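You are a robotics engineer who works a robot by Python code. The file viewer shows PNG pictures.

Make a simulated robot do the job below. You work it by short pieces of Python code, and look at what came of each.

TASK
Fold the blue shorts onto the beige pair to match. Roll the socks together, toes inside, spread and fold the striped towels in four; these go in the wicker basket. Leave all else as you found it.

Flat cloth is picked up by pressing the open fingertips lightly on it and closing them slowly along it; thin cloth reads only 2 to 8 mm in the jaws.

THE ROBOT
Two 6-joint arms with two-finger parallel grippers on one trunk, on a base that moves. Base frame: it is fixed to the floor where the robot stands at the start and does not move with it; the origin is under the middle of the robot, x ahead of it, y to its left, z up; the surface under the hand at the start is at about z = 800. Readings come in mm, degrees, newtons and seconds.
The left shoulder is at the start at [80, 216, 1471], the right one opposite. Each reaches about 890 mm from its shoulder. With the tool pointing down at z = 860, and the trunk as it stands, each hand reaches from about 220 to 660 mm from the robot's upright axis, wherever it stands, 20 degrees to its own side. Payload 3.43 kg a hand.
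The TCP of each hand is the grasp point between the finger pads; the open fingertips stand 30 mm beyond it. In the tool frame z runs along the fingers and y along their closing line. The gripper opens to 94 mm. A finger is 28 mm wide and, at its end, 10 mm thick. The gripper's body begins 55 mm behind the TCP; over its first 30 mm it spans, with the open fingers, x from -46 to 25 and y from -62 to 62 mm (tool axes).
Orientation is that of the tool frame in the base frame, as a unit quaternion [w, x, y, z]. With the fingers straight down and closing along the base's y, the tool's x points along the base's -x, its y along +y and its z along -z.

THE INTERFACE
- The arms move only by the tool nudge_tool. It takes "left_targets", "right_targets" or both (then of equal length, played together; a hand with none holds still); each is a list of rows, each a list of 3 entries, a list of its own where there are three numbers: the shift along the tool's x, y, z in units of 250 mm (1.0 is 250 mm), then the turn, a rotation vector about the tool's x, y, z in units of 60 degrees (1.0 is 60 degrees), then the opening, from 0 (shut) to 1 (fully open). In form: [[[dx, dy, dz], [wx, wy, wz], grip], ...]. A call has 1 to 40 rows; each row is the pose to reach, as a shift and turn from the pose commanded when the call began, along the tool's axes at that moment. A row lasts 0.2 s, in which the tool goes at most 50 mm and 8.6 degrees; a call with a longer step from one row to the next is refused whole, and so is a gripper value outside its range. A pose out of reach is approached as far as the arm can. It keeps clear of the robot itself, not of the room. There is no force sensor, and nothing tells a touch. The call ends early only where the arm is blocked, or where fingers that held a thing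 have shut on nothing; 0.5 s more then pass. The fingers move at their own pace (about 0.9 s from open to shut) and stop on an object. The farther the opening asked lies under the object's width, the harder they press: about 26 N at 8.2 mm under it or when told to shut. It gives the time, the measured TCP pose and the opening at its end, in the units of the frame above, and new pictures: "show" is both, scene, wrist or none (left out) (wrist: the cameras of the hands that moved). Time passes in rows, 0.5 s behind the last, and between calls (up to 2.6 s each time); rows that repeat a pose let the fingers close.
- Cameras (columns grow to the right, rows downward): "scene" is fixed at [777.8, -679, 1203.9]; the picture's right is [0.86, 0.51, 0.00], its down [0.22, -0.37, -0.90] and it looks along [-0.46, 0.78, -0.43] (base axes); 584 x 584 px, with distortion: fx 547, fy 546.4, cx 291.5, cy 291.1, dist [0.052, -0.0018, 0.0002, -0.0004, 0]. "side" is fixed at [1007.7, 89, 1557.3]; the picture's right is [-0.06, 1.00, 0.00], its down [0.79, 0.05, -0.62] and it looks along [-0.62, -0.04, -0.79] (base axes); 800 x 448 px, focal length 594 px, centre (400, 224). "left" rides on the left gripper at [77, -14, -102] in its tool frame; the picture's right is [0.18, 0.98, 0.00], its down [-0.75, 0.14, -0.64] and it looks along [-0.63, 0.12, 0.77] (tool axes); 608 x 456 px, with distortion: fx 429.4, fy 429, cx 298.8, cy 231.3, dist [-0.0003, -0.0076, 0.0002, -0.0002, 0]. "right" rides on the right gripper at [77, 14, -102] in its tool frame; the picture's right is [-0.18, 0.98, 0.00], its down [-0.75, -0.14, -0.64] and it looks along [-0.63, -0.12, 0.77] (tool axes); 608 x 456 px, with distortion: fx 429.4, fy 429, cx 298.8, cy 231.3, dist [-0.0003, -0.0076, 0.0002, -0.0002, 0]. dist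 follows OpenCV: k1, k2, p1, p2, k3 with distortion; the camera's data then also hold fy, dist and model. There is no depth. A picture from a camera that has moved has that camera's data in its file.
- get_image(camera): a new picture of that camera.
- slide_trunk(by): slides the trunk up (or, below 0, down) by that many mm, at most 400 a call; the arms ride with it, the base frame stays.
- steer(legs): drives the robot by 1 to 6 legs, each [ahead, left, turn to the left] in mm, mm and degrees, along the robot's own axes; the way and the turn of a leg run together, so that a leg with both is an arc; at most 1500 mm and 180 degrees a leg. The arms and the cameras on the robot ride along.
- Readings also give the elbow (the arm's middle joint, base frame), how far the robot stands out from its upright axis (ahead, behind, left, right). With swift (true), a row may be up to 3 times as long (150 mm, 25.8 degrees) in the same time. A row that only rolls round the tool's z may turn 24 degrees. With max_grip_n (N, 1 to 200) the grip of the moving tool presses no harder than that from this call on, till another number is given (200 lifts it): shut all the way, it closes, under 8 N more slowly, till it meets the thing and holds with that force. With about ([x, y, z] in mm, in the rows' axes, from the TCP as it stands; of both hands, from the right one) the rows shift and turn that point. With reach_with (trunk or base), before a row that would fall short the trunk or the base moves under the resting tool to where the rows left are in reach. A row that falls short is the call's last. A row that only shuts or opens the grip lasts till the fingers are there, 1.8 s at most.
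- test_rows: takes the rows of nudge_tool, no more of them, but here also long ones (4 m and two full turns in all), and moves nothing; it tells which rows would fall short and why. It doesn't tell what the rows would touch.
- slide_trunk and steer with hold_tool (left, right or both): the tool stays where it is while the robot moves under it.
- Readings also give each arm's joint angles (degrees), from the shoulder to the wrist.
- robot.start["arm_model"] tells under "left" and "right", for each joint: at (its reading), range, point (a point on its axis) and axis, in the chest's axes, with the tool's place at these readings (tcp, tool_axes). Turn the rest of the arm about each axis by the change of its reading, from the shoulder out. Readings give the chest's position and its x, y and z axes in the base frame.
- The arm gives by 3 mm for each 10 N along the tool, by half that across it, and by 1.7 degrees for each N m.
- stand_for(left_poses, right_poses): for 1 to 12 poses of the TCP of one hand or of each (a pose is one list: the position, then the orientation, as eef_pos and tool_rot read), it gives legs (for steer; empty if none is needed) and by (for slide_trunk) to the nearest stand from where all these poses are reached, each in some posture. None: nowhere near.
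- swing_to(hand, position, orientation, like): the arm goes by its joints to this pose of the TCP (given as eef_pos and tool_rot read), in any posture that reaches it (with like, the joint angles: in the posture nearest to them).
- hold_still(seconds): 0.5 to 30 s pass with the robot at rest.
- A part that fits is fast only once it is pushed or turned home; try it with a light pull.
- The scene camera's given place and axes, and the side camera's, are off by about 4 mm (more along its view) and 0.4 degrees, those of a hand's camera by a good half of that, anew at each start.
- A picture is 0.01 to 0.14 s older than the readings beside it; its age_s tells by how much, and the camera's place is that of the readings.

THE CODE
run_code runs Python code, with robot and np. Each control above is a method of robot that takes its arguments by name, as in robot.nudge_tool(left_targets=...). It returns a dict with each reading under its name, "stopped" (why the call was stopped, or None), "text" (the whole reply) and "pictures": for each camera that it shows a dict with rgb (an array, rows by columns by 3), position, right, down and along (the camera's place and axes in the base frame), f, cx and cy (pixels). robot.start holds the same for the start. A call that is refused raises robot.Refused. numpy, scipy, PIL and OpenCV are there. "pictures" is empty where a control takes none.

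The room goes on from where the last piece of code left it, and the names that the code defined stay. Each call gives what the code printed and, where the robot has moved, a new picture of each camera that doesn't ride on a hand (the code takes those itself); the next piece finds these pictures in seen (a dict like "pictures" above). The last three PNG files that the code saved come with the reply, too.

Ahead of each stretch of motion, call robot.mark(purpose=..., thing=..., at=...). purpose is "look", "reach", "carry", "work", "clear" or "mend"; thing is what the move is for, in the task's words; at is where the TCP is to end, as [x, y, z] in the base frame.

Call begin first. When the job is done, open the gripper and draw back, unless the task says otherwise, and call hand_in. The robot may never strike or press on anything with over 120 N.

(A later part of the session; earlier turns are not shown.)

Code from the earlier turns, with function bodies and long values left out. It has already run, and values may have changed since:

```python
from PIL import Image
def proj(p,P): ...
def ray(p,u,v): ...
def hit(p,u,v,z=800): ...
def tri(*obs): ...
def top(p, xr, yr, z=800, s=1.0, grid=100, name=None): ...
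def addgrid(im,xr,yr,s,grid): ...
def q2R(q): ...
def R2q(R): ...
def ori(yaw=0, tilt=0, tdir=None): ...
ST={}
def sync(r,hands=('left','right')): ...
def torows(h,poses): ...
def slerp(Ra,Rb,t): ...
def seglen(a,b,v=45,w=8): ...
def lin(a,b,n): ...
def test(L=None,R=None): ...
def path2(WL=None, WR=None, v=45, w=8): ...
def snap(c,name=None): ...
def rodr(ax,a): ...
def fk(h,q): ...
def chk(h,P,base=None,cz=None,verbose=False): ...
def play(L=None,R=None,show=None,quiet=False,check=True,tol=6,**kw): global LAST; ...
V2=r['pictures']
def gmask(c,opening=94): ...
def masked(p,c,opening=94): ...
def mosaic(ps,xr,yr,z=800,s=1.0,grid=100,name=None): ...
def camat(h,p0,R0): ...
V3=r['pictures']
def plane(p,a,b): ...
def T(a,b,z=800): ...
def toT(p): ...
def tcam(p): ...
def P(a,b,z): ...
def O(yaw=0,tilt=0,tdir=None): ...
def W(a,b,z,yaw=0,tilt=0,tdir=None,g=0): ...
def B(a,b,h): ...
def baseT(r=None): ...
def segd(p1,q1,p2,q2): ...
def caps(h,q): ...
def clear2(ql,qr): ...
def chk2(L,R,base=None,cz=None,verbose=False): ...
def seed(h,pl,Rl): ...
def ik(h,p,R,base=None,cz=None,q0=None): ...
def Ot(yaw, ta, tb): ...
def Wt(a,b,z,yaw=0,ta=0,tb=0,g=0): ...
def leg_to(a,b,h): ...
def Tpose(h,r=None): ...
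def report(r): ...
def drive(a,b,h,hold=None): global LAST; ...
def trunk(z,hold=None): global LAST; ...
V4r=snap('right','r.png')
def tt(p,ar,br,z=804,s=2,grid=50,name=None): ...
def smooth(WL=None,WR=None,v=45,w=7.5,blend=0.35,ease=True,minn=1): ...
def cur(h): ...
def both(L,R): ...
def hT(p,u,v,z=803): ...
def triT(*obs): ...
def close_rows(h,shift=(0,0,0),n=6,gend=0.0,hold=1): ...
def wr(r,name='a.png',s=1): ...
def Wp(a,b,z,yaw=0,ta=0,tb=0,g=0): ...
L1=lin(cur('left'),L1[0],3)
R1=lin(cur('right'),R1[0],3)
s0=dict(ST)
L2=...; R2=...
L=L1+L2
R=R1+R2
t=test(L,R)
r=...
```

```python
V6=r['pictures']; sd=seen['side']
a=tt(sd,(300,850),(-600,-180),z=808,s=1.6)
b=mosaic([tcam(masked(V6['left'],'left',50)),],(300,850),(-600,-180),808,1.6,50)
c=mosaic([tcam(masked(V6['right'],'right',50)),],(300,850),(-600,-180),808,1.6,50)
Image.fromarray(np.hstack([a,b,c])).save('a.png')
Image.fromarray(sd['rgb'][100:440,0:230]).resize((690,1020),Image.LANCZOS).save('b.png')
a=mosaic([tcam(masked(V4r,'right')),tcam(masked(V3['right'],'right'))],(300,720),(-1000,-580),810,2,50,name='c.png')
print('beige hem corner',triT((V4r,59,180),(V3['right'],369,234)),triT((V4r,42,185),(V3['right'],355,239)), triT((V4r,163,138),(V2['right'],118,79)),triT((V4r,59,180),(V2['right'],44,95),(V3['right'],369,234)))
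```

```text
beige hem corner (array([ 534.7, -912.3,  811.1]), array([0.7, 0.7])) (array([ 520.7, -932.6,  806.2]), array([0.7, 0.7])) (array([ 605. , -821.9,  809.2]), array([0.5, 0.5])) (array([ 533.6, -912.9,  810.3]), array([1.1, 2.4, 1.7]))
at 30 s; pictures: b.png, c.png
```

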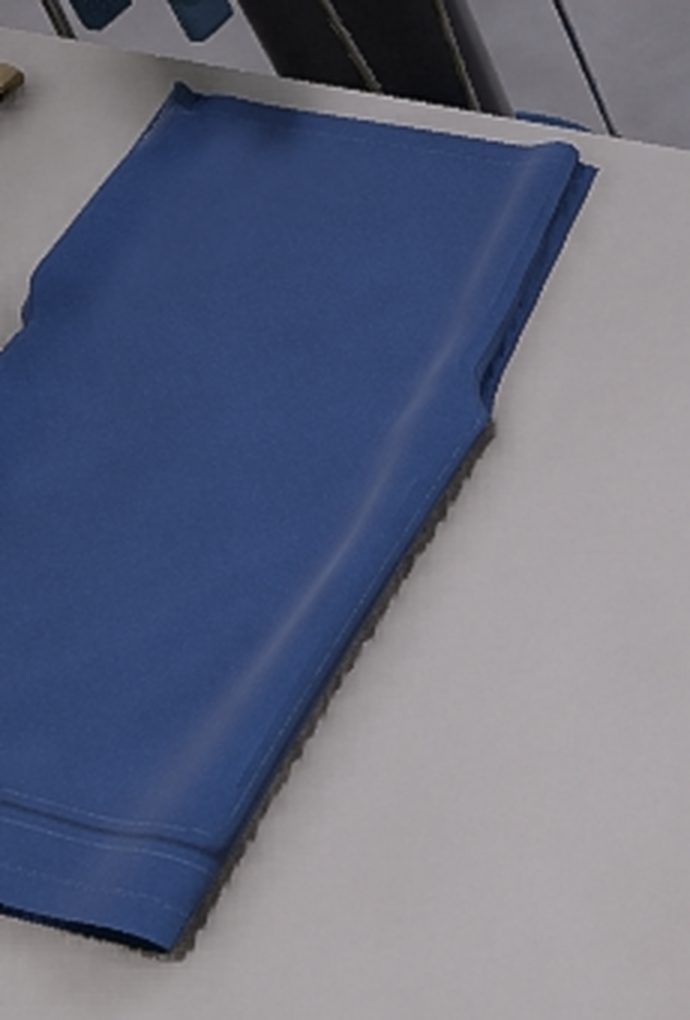

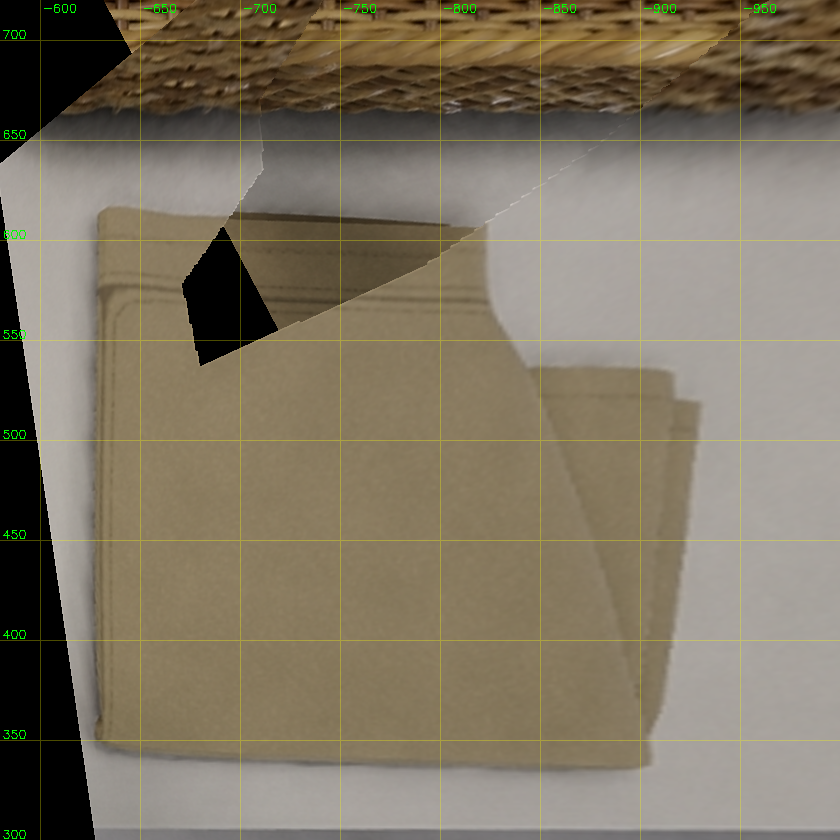

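View /workdir/runs/start0/a.png

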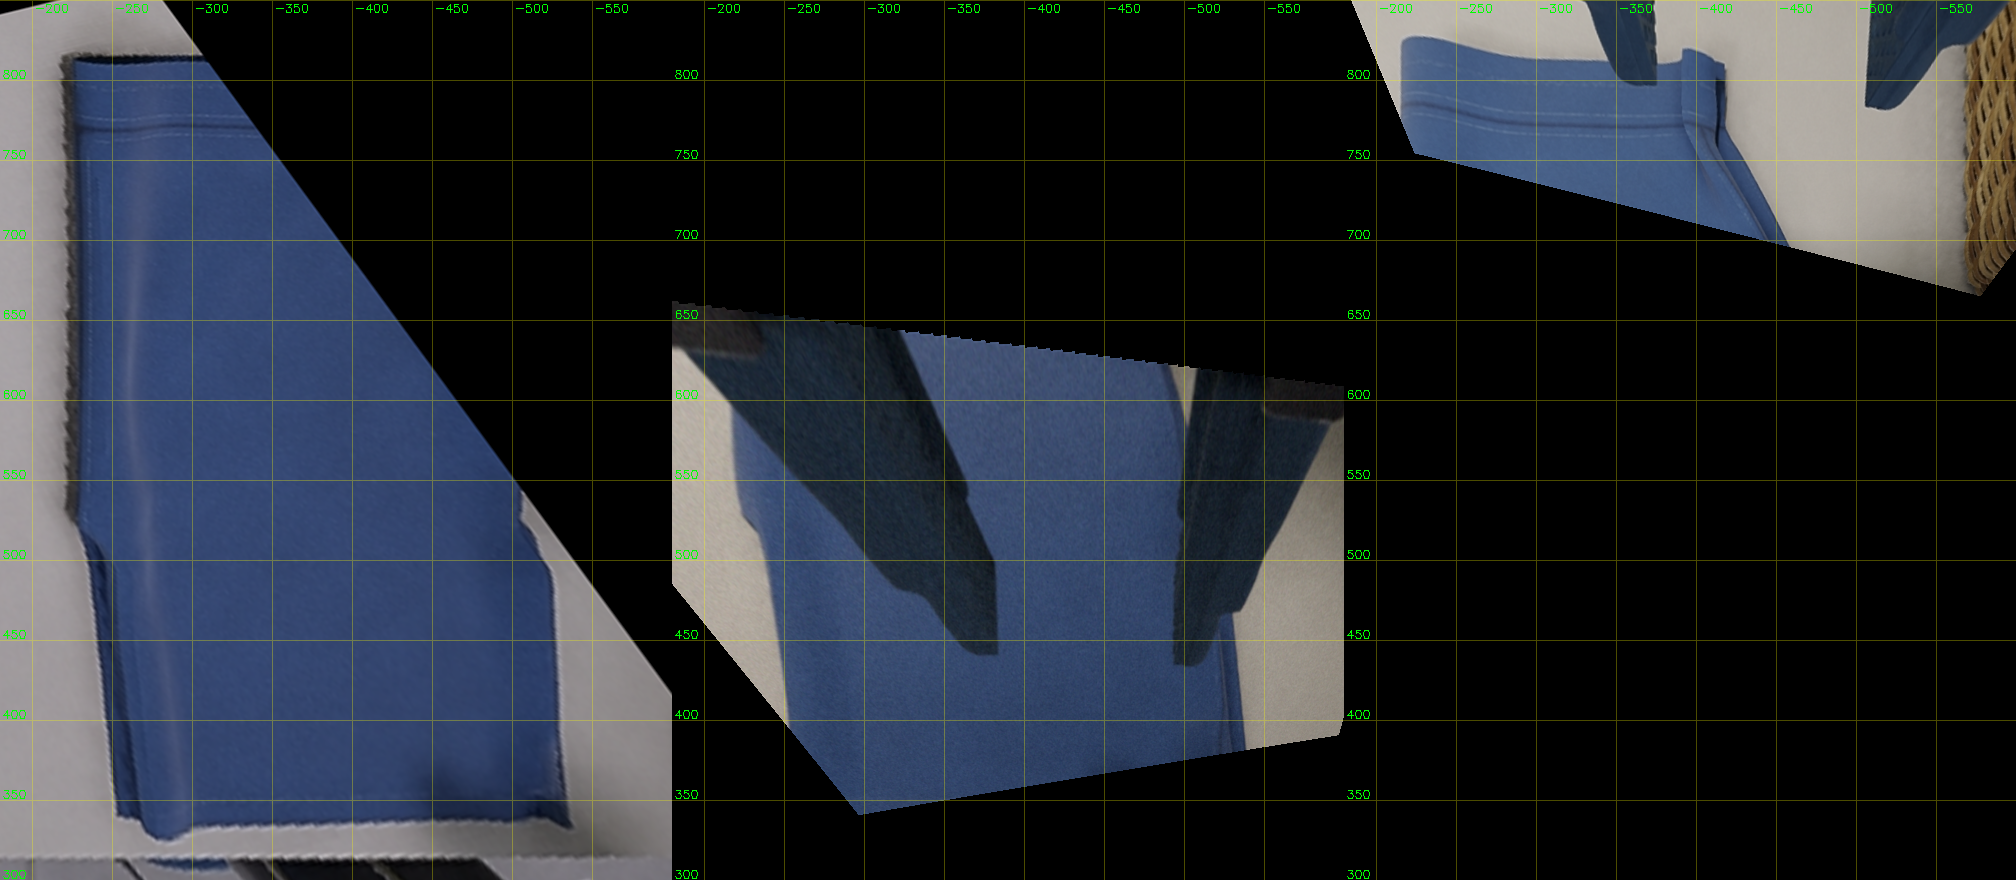

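```python
g=62/94
L,R=smooth([Wp(490,-300,890,-65,5,0,g),Wp(540,-255,845,-90,0,0,g)],[Wp(600,-480,900,60,5,0,g),Wp(540,-482,845,90,0,0,g)],w=8)
print(len(L),chk2(L,R)); test(L,R)
print('pinch',chk2([Wp(540,-255,801,-90)],[Wp(540,-482,801,90)]))
for cz in(1405,1470,1505):
  for ta in(20,30,40):
    print(cz,ta,'lift',chk2([Wp(560,-255,1090,-90,ta)],[Wp(560,-482,1090,90,ta)],None,cz),chk2([Wp(560,-400,1090,-90,ta)],[Wp(560,-627,1090,90,ta)],None,cz))
for bb in[(0,-770,0),(-30,-770,0),(30,-770,0)]:
  for cz in(1405,1470):
    print(bb,cz,chk2([Wp(600,-658,1090,-90,30),Wp(480,-658,960,-90,35),Wp(362,-658,832,-90,45)],[Wp(600,-885,1090,90,30),Wp(480,-885,960,90,35),Wp(362,-885,832,90,45)],B(*bb),cz))
```

```text
13 {'err': 0.1, 'marg': 4.7, 'arm': 81.3, 'trunk': 62.4, 'elbz': 1041.4}
every row is in reach
pinch {'err': 0.0, 'marg': 21.5, 'arm': 110.7, 'trunk': 68.6, 'elbz': 1053.5}
1405 20 lift {'err': 83.9, 'marg': 0.0, 'arm': 105.9, 'trunk': 66.2, 'elbz': 1078.7} {'err': 113.3, 'marg': 0.0, 'arm': 110.1, 'trunk': 67.5, 'elbz': 1052.2}
1405 30 lift {'err': 39.3, 'marg': 0.0, 'arm': 112.5, 'trunk': 63.0, 'elbz': 1066.3} {'err': 41.5, 'marg': 0.0, 'arm': 116.8, 'trunk': 66.6, 'elbz': 1043.3}
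1405 40 lift {'err': 0.0, 'marg': 0.9, 'arm': 109.6, 'trunk': 57.7, 'elbz': 1056.5} {'err': 14.1, 'marg': 0.0, 'arm': 116.7, 'trunk': 66.2, 'elbz': 1041.0}
1470 20 lift {'err': 23.3, 'marg': 0.0, 'arm': 110.9, 'trunk': 65.8, 'elbz': 1125.1} {'err': 25.4, 'marg': 0.0, 'arm': 121.2, 'trunk': 66.4, 'elbz': 1106.5}
1470 30 lift {'err': 0.1, 'marg': 2.8, 'arm': 108.6, 'trunk': 62.2, 'elbz': 1117.4} {'err': 0.2, 'marg': 5.6, 'arm': 122.9, 'trunk': 66.0, 'elbz': 1106.4}
1470 40 lift {'err': 0.2, 'marg': 10.5, 'arm': 105.6, 'trunk': 57.8, 'elbz': 1111.8} {'err': 0.1, 'marg': 5.2, 'arm': 123.1, 'trunk': 66.0, 'elbz': 1110.9}
1505 20 lift {'err': 0.1, 'marg': 1.3, 'arm': 109.5, 'trunk': 65.7, 'elbz': 1154.3} {'err': 0.0, 'marg': 2.5, 'arm': 123.0, 'trunk': 66.1, 'elbz': 1140.9}
1505 30 lift {'err': 0.1, 'marg': 8.5, 'arm': 107.0, 'trunk': 62.4, 'elbz': 1148.3} {'err': 0.0, 'marg': 9.8, 'arm': 123.0, 'trunk': 65.9, 'elbz': 1143.4}
1505 40 lift {'err': 0.0, 'marg': 15.6, 'arm': 103.9, 'trunk': 58.7, 'elbz': 1144.3} {'err': 0.1, 'marg': 9.9, 'arm': 123.0, 'trunk': 65.8, 'elbz': 1145.4}
(0, -770, 0) 1405 {'err': 0.1, 'marg': 6.9, 'arm': 123.0, 'trunk': 57.4, 'elbz': 1041.2}
(0, -770, 0) 1470 {'err': 0.2, 'marg': 17.6, 'arm': 123.0, 'trunk': 60.1, 'elbz': 1107.3}
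(-30, -770, 0) 1405 {'err': 0.0, 'marg': 9.7, 'arm': 123.0, 'trunk': 65.8, 'elbz': 1041.1}
(-30, -770, 0) 1470 {'err': 0.1, 'marg': 19.8, 'arm': 123.0, 'trunk': 66.6, 'elbz': 1105.9}
(30, -770, 0) 1405 {'err': 0.1, 'marg': 4.5, 'arm': 123.0, 'trunk': 43.1, 'elbz': 1043.5}
(30, -770, 0) 1470 {'err': 0.1, 'marg': 15.6, 'arm': 123.0, 'trunk': 43.1, 'elbz': 1110.9}
at 30 s; pictures: scene, side
```

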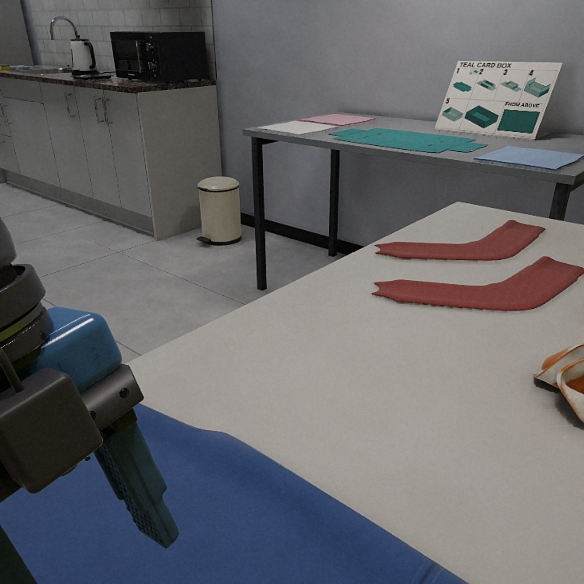

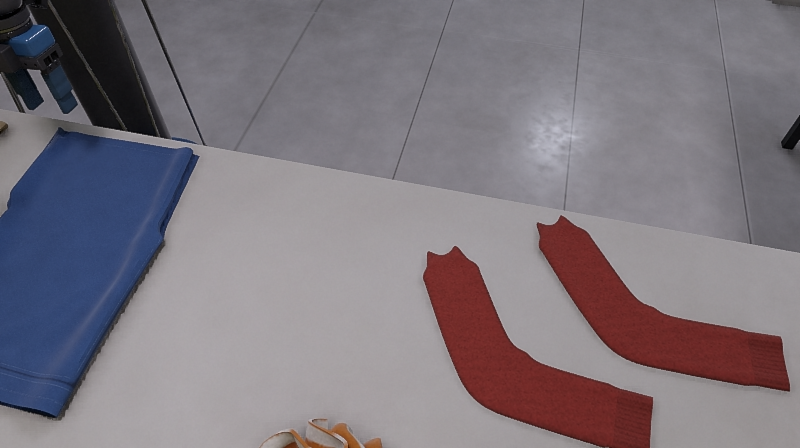

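```python
robot.mark(purpose='reach',thing='blue shorts',at=P(540,-255,832).tolist())
L,R=smooth([Wp(490,-300,890,-65,5,0,g),Wp(540,-255,850,-90,0,0,g),Wp(540,-255,815,-90,0,0,g)],[Wp(600,-480,900,60,5,0,g),Wp(540,-482,850,90,0,0,g),Wp(540,-482,815,90,0,0,g)],w=8)
L+=lin(L[-1],Wp(540,-255,802,-90,0,0,g),2); R+=lin(R[-1],Wp(540,-482,802,90,0,0,g),2)
r=play(L,R,show='wrist'); wr(r)
```

```text
left T[ 539.9 -254.2  835.1] z-axis [0.01, -0.0, -1.0] y-axis [1.0, -0.0, 0.01] grip 61.2 err [-0.1  0.8  3.1] j [-10, 27, 59, 0, -86, -110]
right T[ 539.6 -480.9  834.6] z-axis [0.0, 0.0, -1.0] y-axis [-1.0, 0.0, -0.0] grip 61.2 err [-0.4  1.1  2.6] j [-20, 9, 84, 0, -94, -40]
t 33.9 baseT [  97.4 -651.3   30.1] chest z 1405.7 stopped None
at 34 s; pictures: scene, side, a.png
```

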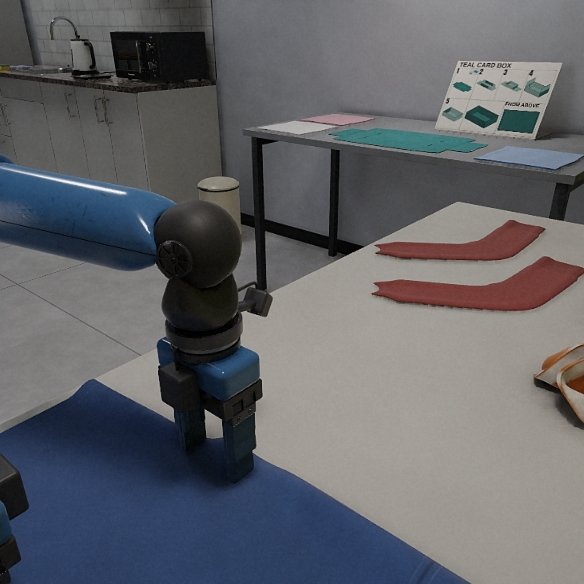

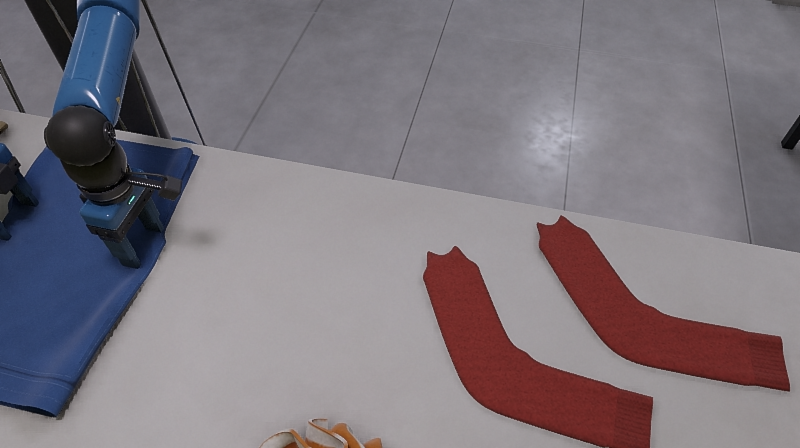

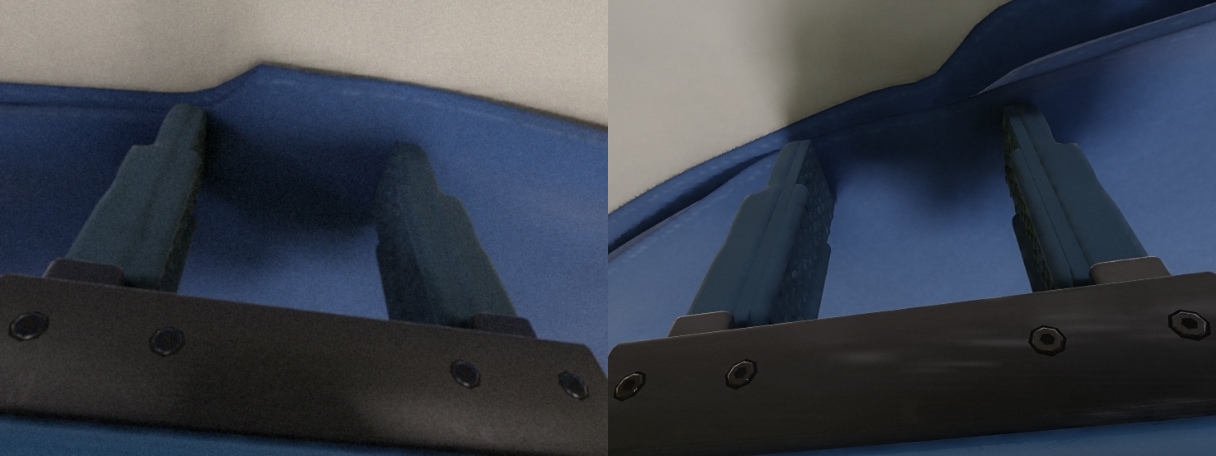

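```python
r=play(close_rows('left',(0,0,1),n=8),close_rows('right',(0,0,1),n=8),show='wrist'); wr(r,s=1.4)
```

```text
left T[ 540.8 -254.3  835.5] z-axis [-0.0, 0.0, -1.0] y-axis [1.0, 0.0, -0.0] grip 8.0 err [0.8 0.7 2.5] j [-10, 27, 59, 0, -86, -109]
right T[ 539.7 -480.4  836.1] z-axis [0.0, 0.0, -1.0] y-axis [-1.0, 0.0, -0.0] grip 8.0 err [-0.3  1.6  3.1] j [-20, 9, 85, 0, -94, -40]
t 38.4 baseT [  97.4 -651.1   30.1] chest z 1405.5 stopped None
at 38 s; pictures: scene, side, a.png
```

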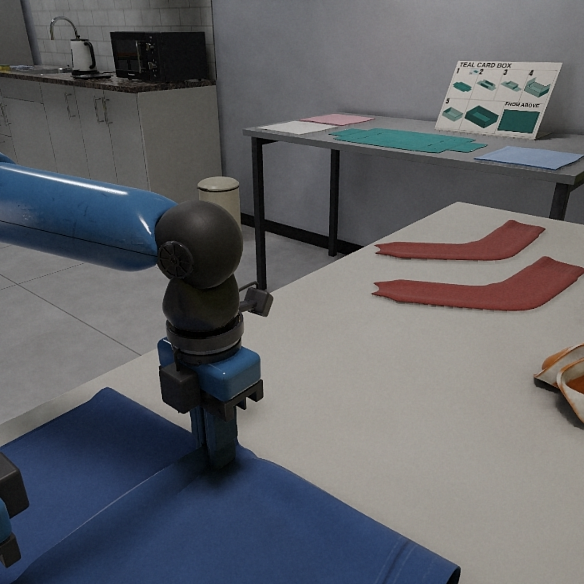

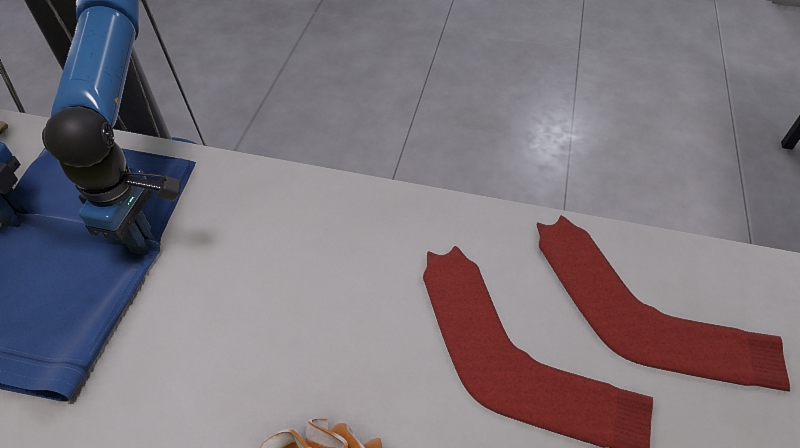

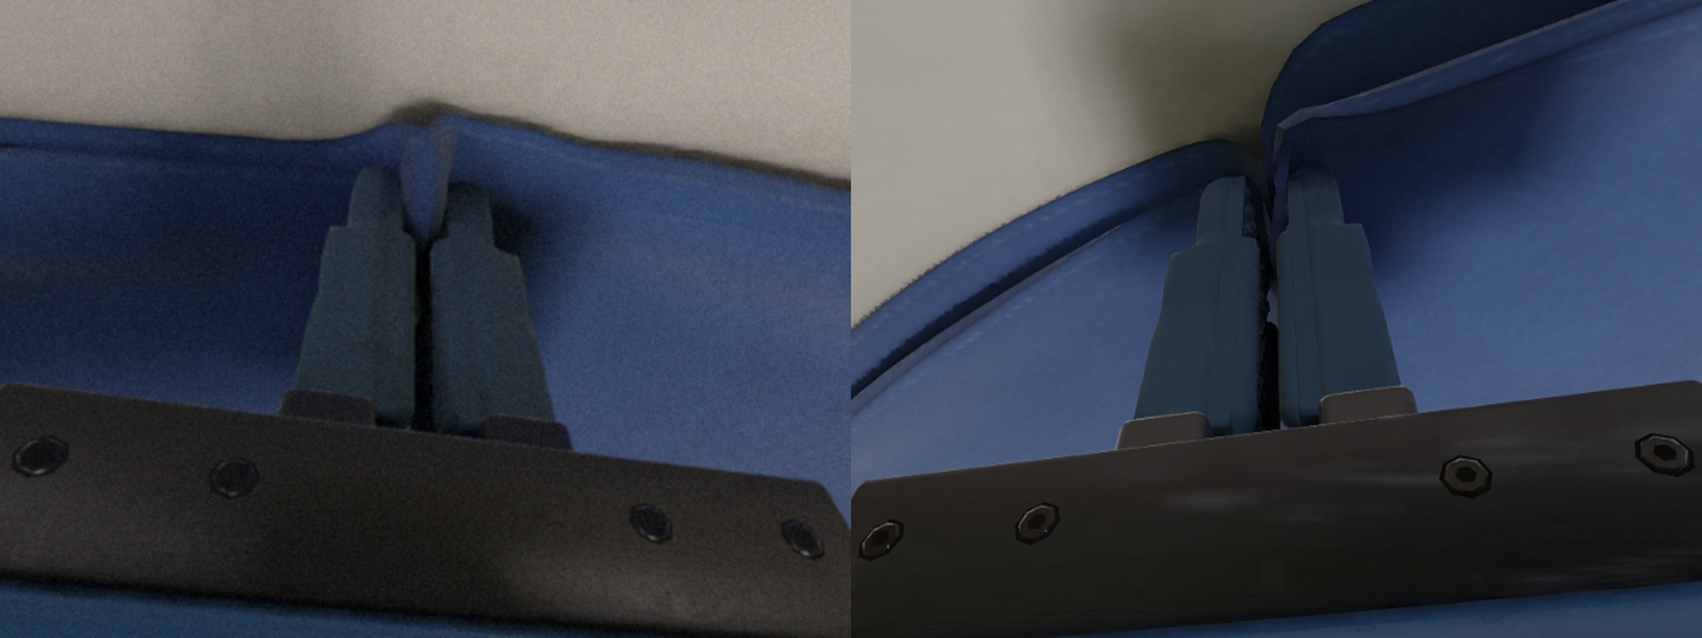

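```python
robot.mark(purpose='carry',thing='blue shorts',at=P(350,-658,850).tolist())
r=trunk(1475)
assert r['left_grip_width']>6 and r['right_grip_width']>6
L,R=smooth([Wp(545,-255,990,-90,14),Wp(560,-290,1095,-90,30)],[Wp(545,-482,990,90,14),Wp(560,-517,1095,90,30)],v=35)
print(chk2(L,R))
r=play(L,R,show='wrist'); wr(r)
```

```text
left T[ 540.1 -254.1  901.4] z-axis [-0.01, -0.0, -1.0] y-axis [1.0, 0.0, -0.01] grip 7.6 err [0. 0. 0.] j [-10, 27, 58, 0, -86, -110]
right T[ 540.  -480.8  901.6] z-axis [0.0, 0.0, -1.0] y-axis [-1.0, 0.0, 0.0] grip 8.0 err [0. 0. 0.] j [-20, 9, 84, 0, -94, -40]
t 39.8 baseT [  97.4 -651.1   30.1] chest z 1474.5 stopped None
{'err': 0.1, 'marg': 2.6, 'arm': 108.1, 'trunk': 64.3, 'elbz': 1116.2}
left T[ 544.  -290.1 1121.1] z-axis [0.5, -0.01, -0.86] y-axis [0.86, -0.0, 0.5] grip 7.6 err [-1.  -0.1  0.1] j [-10, 15, 112, 10, -99, -106]
right T[ 544.8 -517.5 1121.7] z-axis [0.5, 0.0, -0.87] y-axis [-0.87, -0.0, -0.5] grip 7.4 err [-0.2 -0.5  0.7] j [-29, 4, 127, -28, -112, -46]
t 42.8 baseT [  97.4 -651.1   30.1] chest z 1474.5 stopped None
at 43 s; pictures: scene, side, a.png
```

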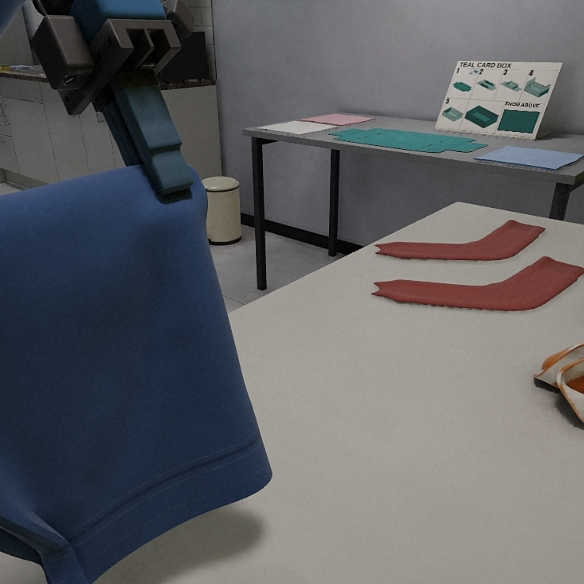

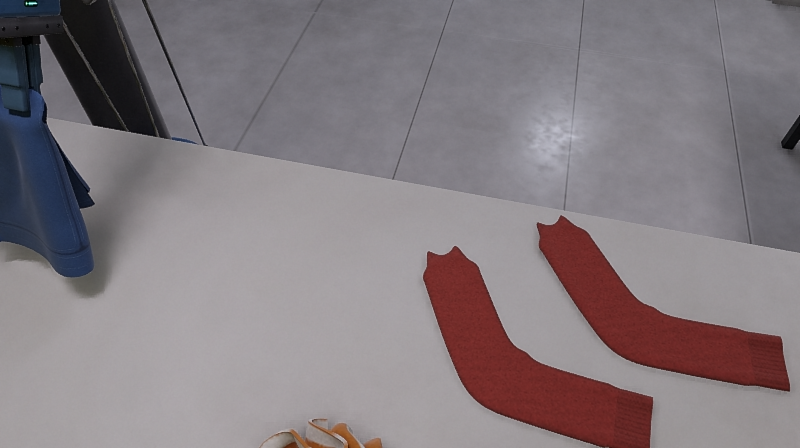

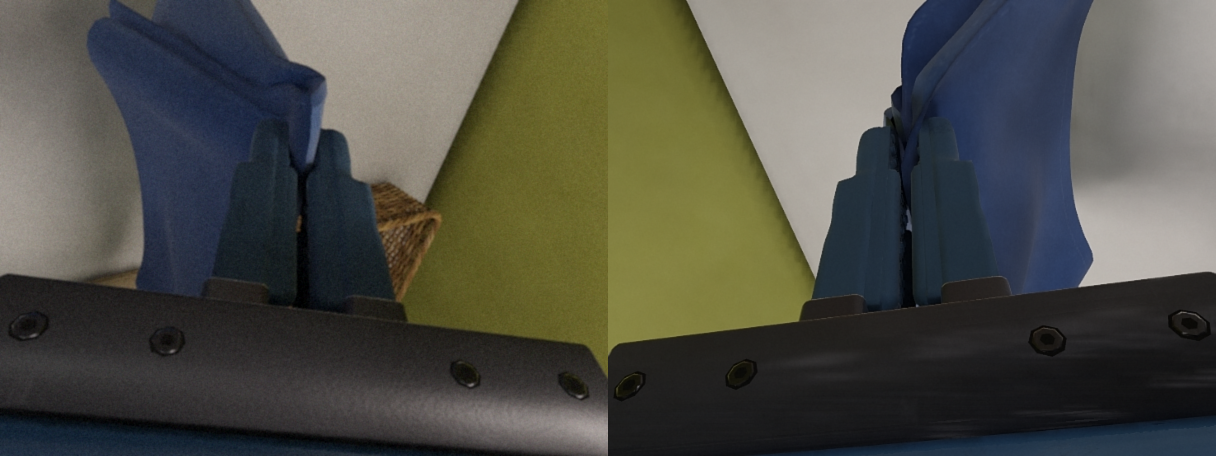

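```python
sd=seen['side'];sc=seen['scene']
print('waist left corner',triT((sd,92,270),(sc,271,478)))
print('waist right?',triT((sd,20,247),(sc,85,583)))
def lay(db=0):
    Lw=[Wp(590,-657,1085,-90,30),Wp(480,-657,960,-90,33),Wp(370,-657,835,-90,45)]
    Rw=[Wp(585,-884,1085,90,30),Wp(475,-884,960,90,33),Wp(365,-884,835,90,45)]
    return Lw,Rw
for bb in[(97,-900,30),(40,-900,30),(0,-900,30),(-20,-950,30),(20,-850,15),(0,-820,10)]:
    print(bb,chk2(*lay(),B(*bb),1475))
```

```text
waist left corner (array([ 629.8, -267.2,  852.9]), array([5.8, 5.8]))
waist right? (array([ 595.2, -418. ,  832.3]), array([5.8, 5.8]))
(97, -900, 30) {'err': 0.1, 'marg': 8.8, 'arm': 121.7, 'trunk': -54.0, 'elbz': 1111.1}
(40, -900, 30) {'err': 0.1, 'marg': 11.3, 'arm': 122.8, 'trunk': 2.6, 'elbz': 1112.3}
(0, -900, 30) {'err': 0.1, 'marg': 12.9, 'arm': 123.0, 'trunk': 38.8, 'elbz': 1115.2}
(-20, -950, 30) {'err': 0.1, 'marg': 13.6, 'arm': 116.5, 'trunk': 47.1, 'elbz': 1112.1}
(20, -850, 15) {'err': 0.0, 'marg': 14.1, 'arm': 123.1, 'trunk': 25.0, 'elbz': 1110.9}
(0, -820, 10) {'err': 0.2, 'marg': 16.1, 'arm': 123.1, 'trunk': 47.1, 'elbz': 1110.9}
at 43 s; pictures: none, as the robot has not moved
```

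```python
r=drive(0,-905,30)
assert r['stopped'] is None and r['left_grip_width']>6 and r['right_grip_width']>6
L,R=smooth([Wp(520,-640,1098,-90,28),Wp(560,-657,1092,-90,26)],[Wp(517,-867,1098,90,28),Wp(556,-884,1092,90,26)],v=28)
print(chk2(L,R))
r=play(L,R,show='wrist'); wr(r,s=1.4)
```

```text
left T[ 448.3 -545.5 1122.3] z-axis [0.5, -0.01, -0.86] y-axis [0.86, -0.0, 0.5] grip 7.6 err [0. 0. 0.] j [-10, 15, 112, 10, -99, -106]
right T[ 448.9 -772.8 1122.1] z-axis [0.5, 0.0, -0.87] y-axis [-0.87, 0.0, -0.5] grip 7.4 err [0. 0. 0.] j [-29, 4, 127, -28, -112, -46]
t 48.1 baseT [   4.4 -905.8   30. ] chest z 1474.5 stopped None
{'err': 0.0, 'marg': 2.6, 'arm': 118.3, 'trunk': 65.2, 'elbz': 1112.5}
left T[ 548.  -655.6 1117.6] z-axis [0.44, -0.0, -0.9] y-axis [0.9, 0.0, 0.44] grip 7.6 err [ 1.1  1.4 -1.4] j [-27, 28, 93, 1, -95, -92]
right T[ 544.2 -882.6 1118.4] z-axis [0.44, 0.0, -0.9] y-axis [-0.9, 0.0, -0.44] grip 7.4 err [ 1.3  1.4 -0.6] j [-2, 4, 128, -14, -109, -65]
t 50.1 baseT [   4.5 -905.6   30. ] chest z 1474.5 stopped None
at 50 s; pictures: scene, side, a.png
```

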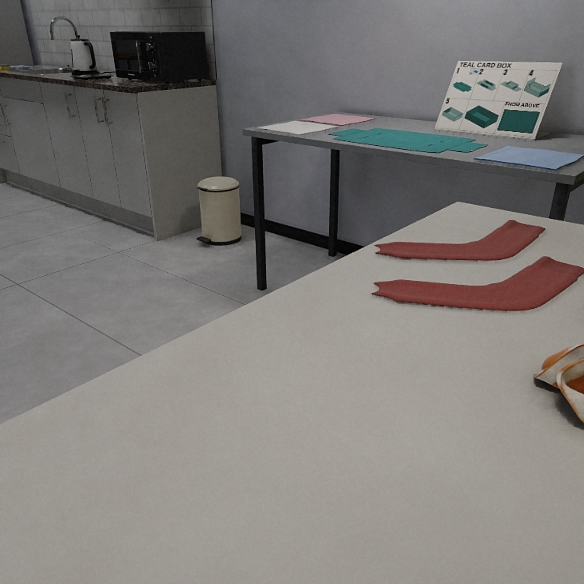

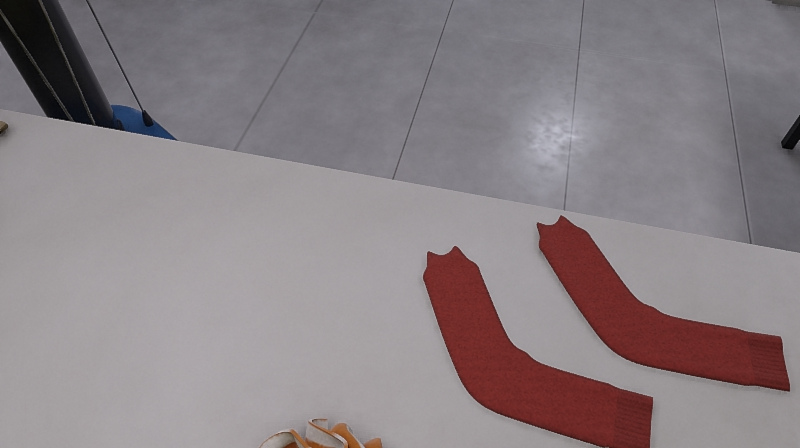

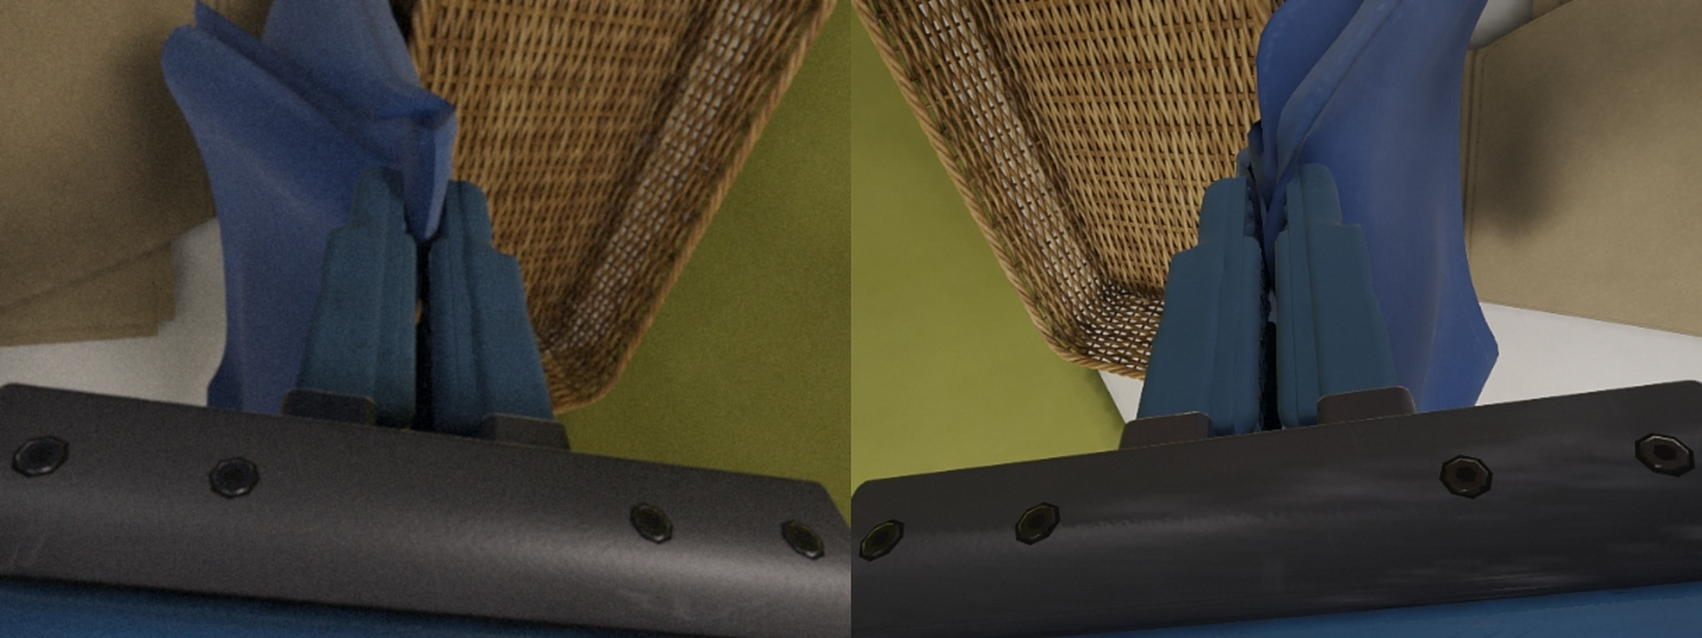

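```python
L,R=smooth([Wp(568,-657,1065,-90,27),Wp(528,-657,990,-90,30),Wp(445,-657,912,-90,34)],[Wp(563,-884,1065,90,27),Wp(523,-884,990,90,30),Wp(440,-884,912,90,34)],v=22)
print(chk2(L,R))
r=play(L,R,show='wrist'); wr(r,s=1.4)
```

```text
{'err': 0.1, 'marg': 7.9, 'arm': 123.0, 'trunk': 62.5, 'elbz': 1110.4}
left T[ 428.3 -656.1  936.6] z-axis [0.56, 0.0, -0.83] y-axis [0.83, -0.0, 0.56] grip 7.4 err [ 0.   0.9 -0.3] j [-26, -1, 97, 2, -62, -94]
right T[ 423.5 -882.8  936.6] z-axis [0.56, -0.0, -0.83] y-axis [-0.83, -0.0, -0.56] grip 7.2 err [ 0.3  1.2 -0.3] j [-23, -22, 116, -28, -73, -34]
t 55.7 baseT [   4.4 -905.6   30. ] chest z 1474.5 stopped None
at 56 s; pictures: scene, side, a.png
```

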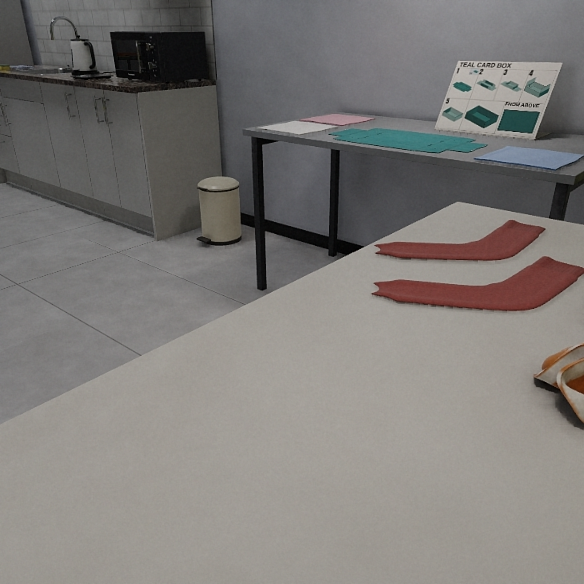

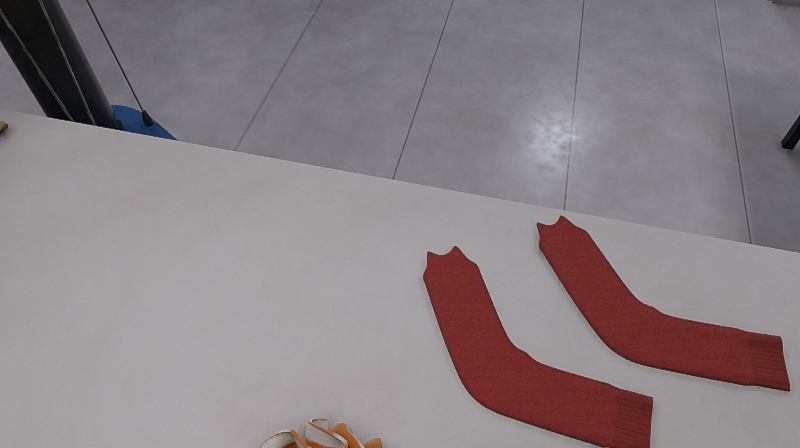

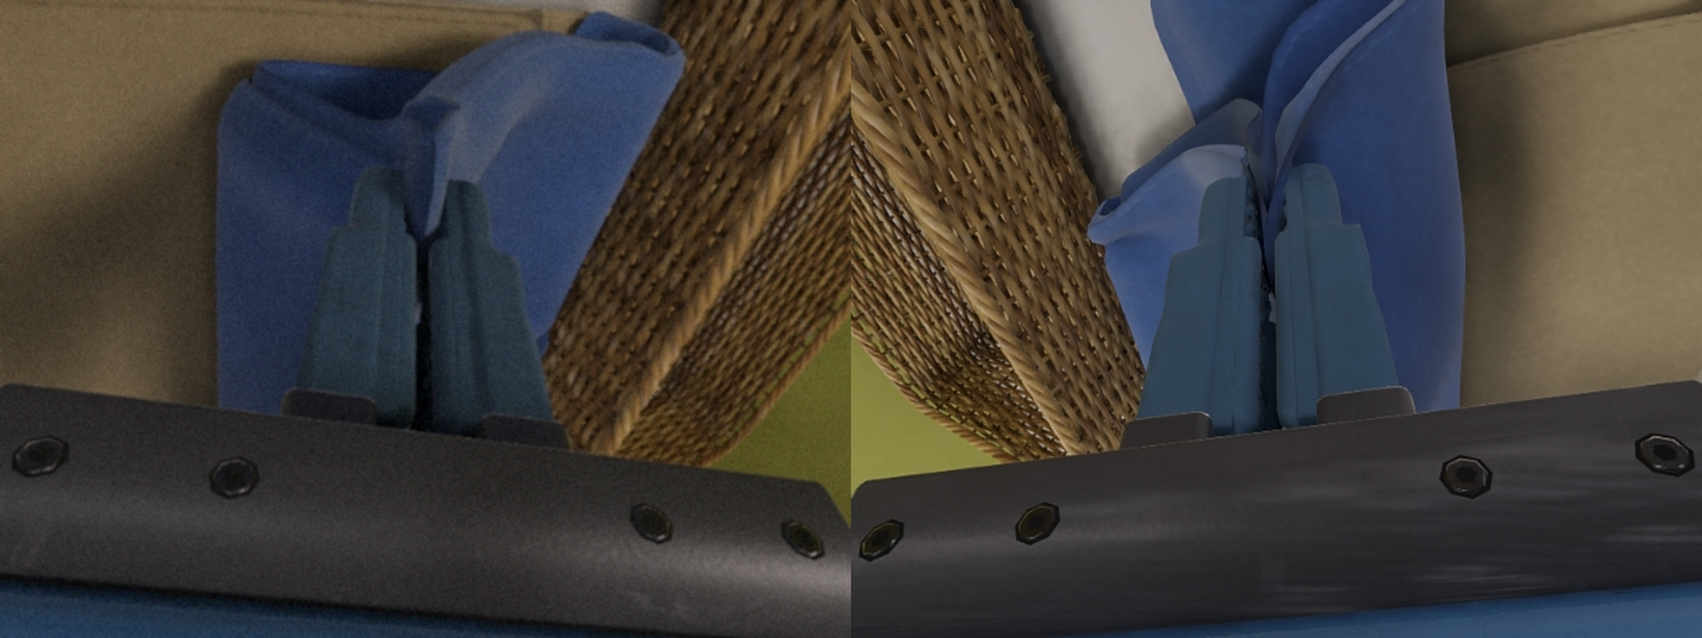

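```python
L,R=smooth([Wp(400,-656,866,-90,38),Wp(366,-656,838,-90,42)],[Wp(395,-883,866,90,38),Wp(360,-883,838,90,42)],v=22)
print(chk2(L,R)); t=test(L,R)
if 'every row' in t['text']:
    r=play(L,R,show='wrist'); wr(r,s=1.4)
```

```text
{'err': 0.0, 'marg': 31.8, 'arm': 122.0, 'trunk': 39.2, 'elbz': 1110.5}
every row is in reach
left T[ 346.3 -654.4  859.4] z-axis [0.67, -0.01, -0.74] y-axis [0.74, 0.0, 0.67] grip 7.4 err [ 0.3  1.6 -0.9] j [-24, -15, 93, 7, -36, -100]
right T[ 341.1 -881.8  859.9] z-axis [0.67, -0.0, -0.74] y-axis [-0.74, -0.01, -0.67] grip 7.2 err [ 1.2  1.2 -0.4] j [-52, -26, 100, -44, -74, 5]
t 57.6 baseT [   4.5 -905.6   30. ] chest z 1474.5 stopped None
at 58 s; pictures: scene, side, a.png
```

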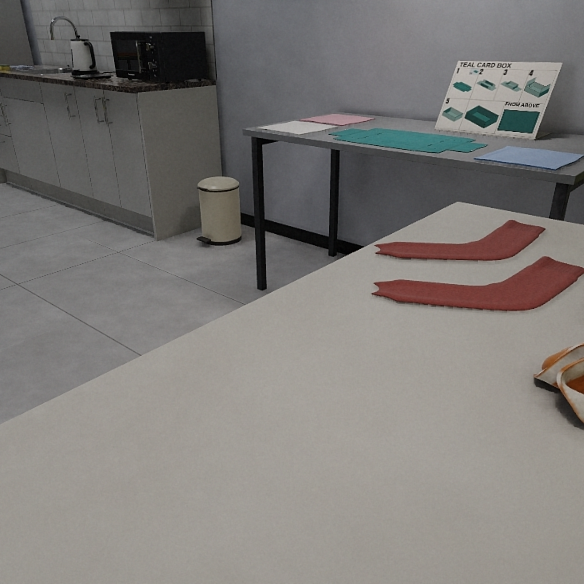

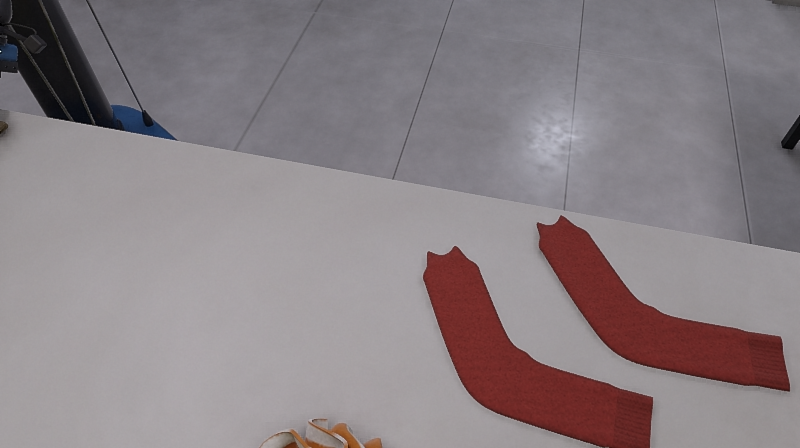

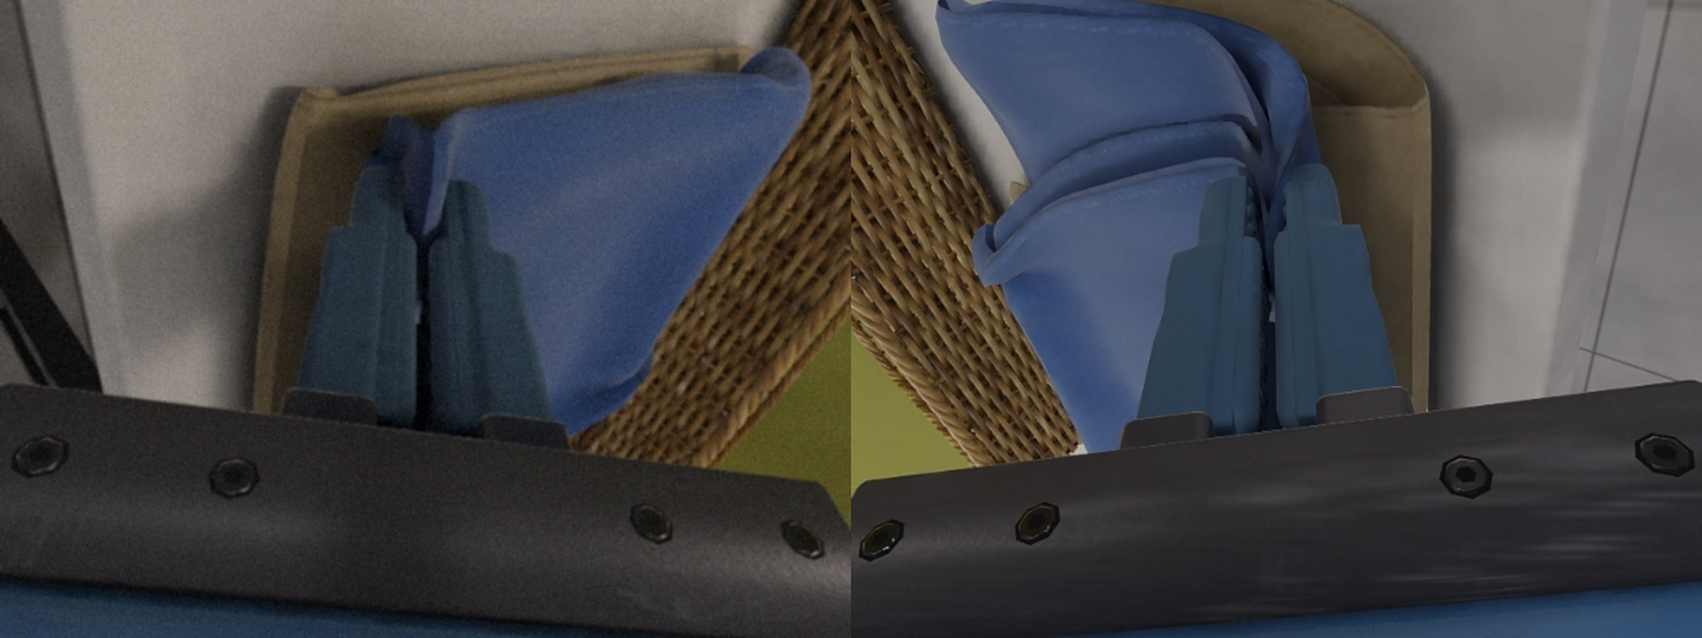

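```python
def chain(*fs):
    """fs: functions that give (L,R) from the current ST; joined into one run of rows"""
    s0={k:list(v) for k,v in ST.items()}; L=[];R=[]
    for f in fs:
        l,r_=f(); n=len(l) if l else len(r_)
        L.append(l or [cur('left')]*n); R.append(r_ or [cur('right')]*n)
        ST['left']=list(L[-1][-1]); ST['right']=list(R[-1][-1])
    ST.update(s0)
    return sum(L,[]),sum(R,[])
def grip_rows(gl=None,gr=None,n=1):
    f=lambda h,g:None if g is None else lin(cur(h),(ST[h][0],ST[h][1],g),n)
    return f('left',gl),f('right',gr)
def go(L,R,show=None,minclear=0,**kw):
    l,r_=both(L,R); c=chk2(l,r_); t=robot.test_rows(**{k+'_targets':torows(k,[X[i] for i in np.unique(np.linspace(0,len(X)-1,min(40,len(X))).round().astype(int))]) for k,X in(('left',L),('right',R)) if X})
    print(len(l),'rows',c,t['text'][:400])
    if 'every row' not in t['text'] or c['arm']<minclear: raise RuntimeError('not played')
    return play(L,R,show=show,check=False,**kw)
robot.mark(purpose='clear',thing='blue shorts',at=P(310,-770,1020).tolist())
L,R=chain(lambda:grip_rows(0.32,0.32,1),
  lambda:smooth([Wp(346,-656,862,-90,37,0,0.36),Wp(340,-620,930,-70,20,0,0.7),Wp(345,-490,985,-35,8,0,1)],[Wp(340,-883,862,90,37,0,0.36),Wp(335,-870,930,65,22,0,0.7),Wp(320,-780,1000,5,12,0,1)],v=35,w=8))
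r=go(L,R,show='wrist'); wr(r,s=1.4); V7=r['pictures']
mosaic([tcam(masked(V7['left'],'left')),tcam(masked(V7['right'],'right'))],(300,720),(-1000,-580),825,2,50,name='c.png');
```

```text
15 rows {'err': 0.2, 'marg': 0.7, 'arm': 121.7, 'trunk': 37.5, 'elbz': 1110.4} every row is in reach
left T[ 341.4 -488.3 1014. ] z-axis [0.14, 0.0, -0.99] y-axis [0.56, 0.82, 0.08] grip 92.4 err [ 0.5  1.7 -0.7] j [-1, 9, 105, 4, -107, -62]
right T[ 314.6 -778.1 1028.9] z-axis [0.21, -0.0, -0.98] y-axis [-0.08, 1.0, -0.02] grip 92.2 err [ 0.8  1.9 -0.4] j [-42, -7, 125, -13, -114, 61]
t 61.5 baseT [   4.5 -905.5   30. ] chest z 1474.5 stopped None
at 62 s; pictures: scene, side, a.png, c.png
```

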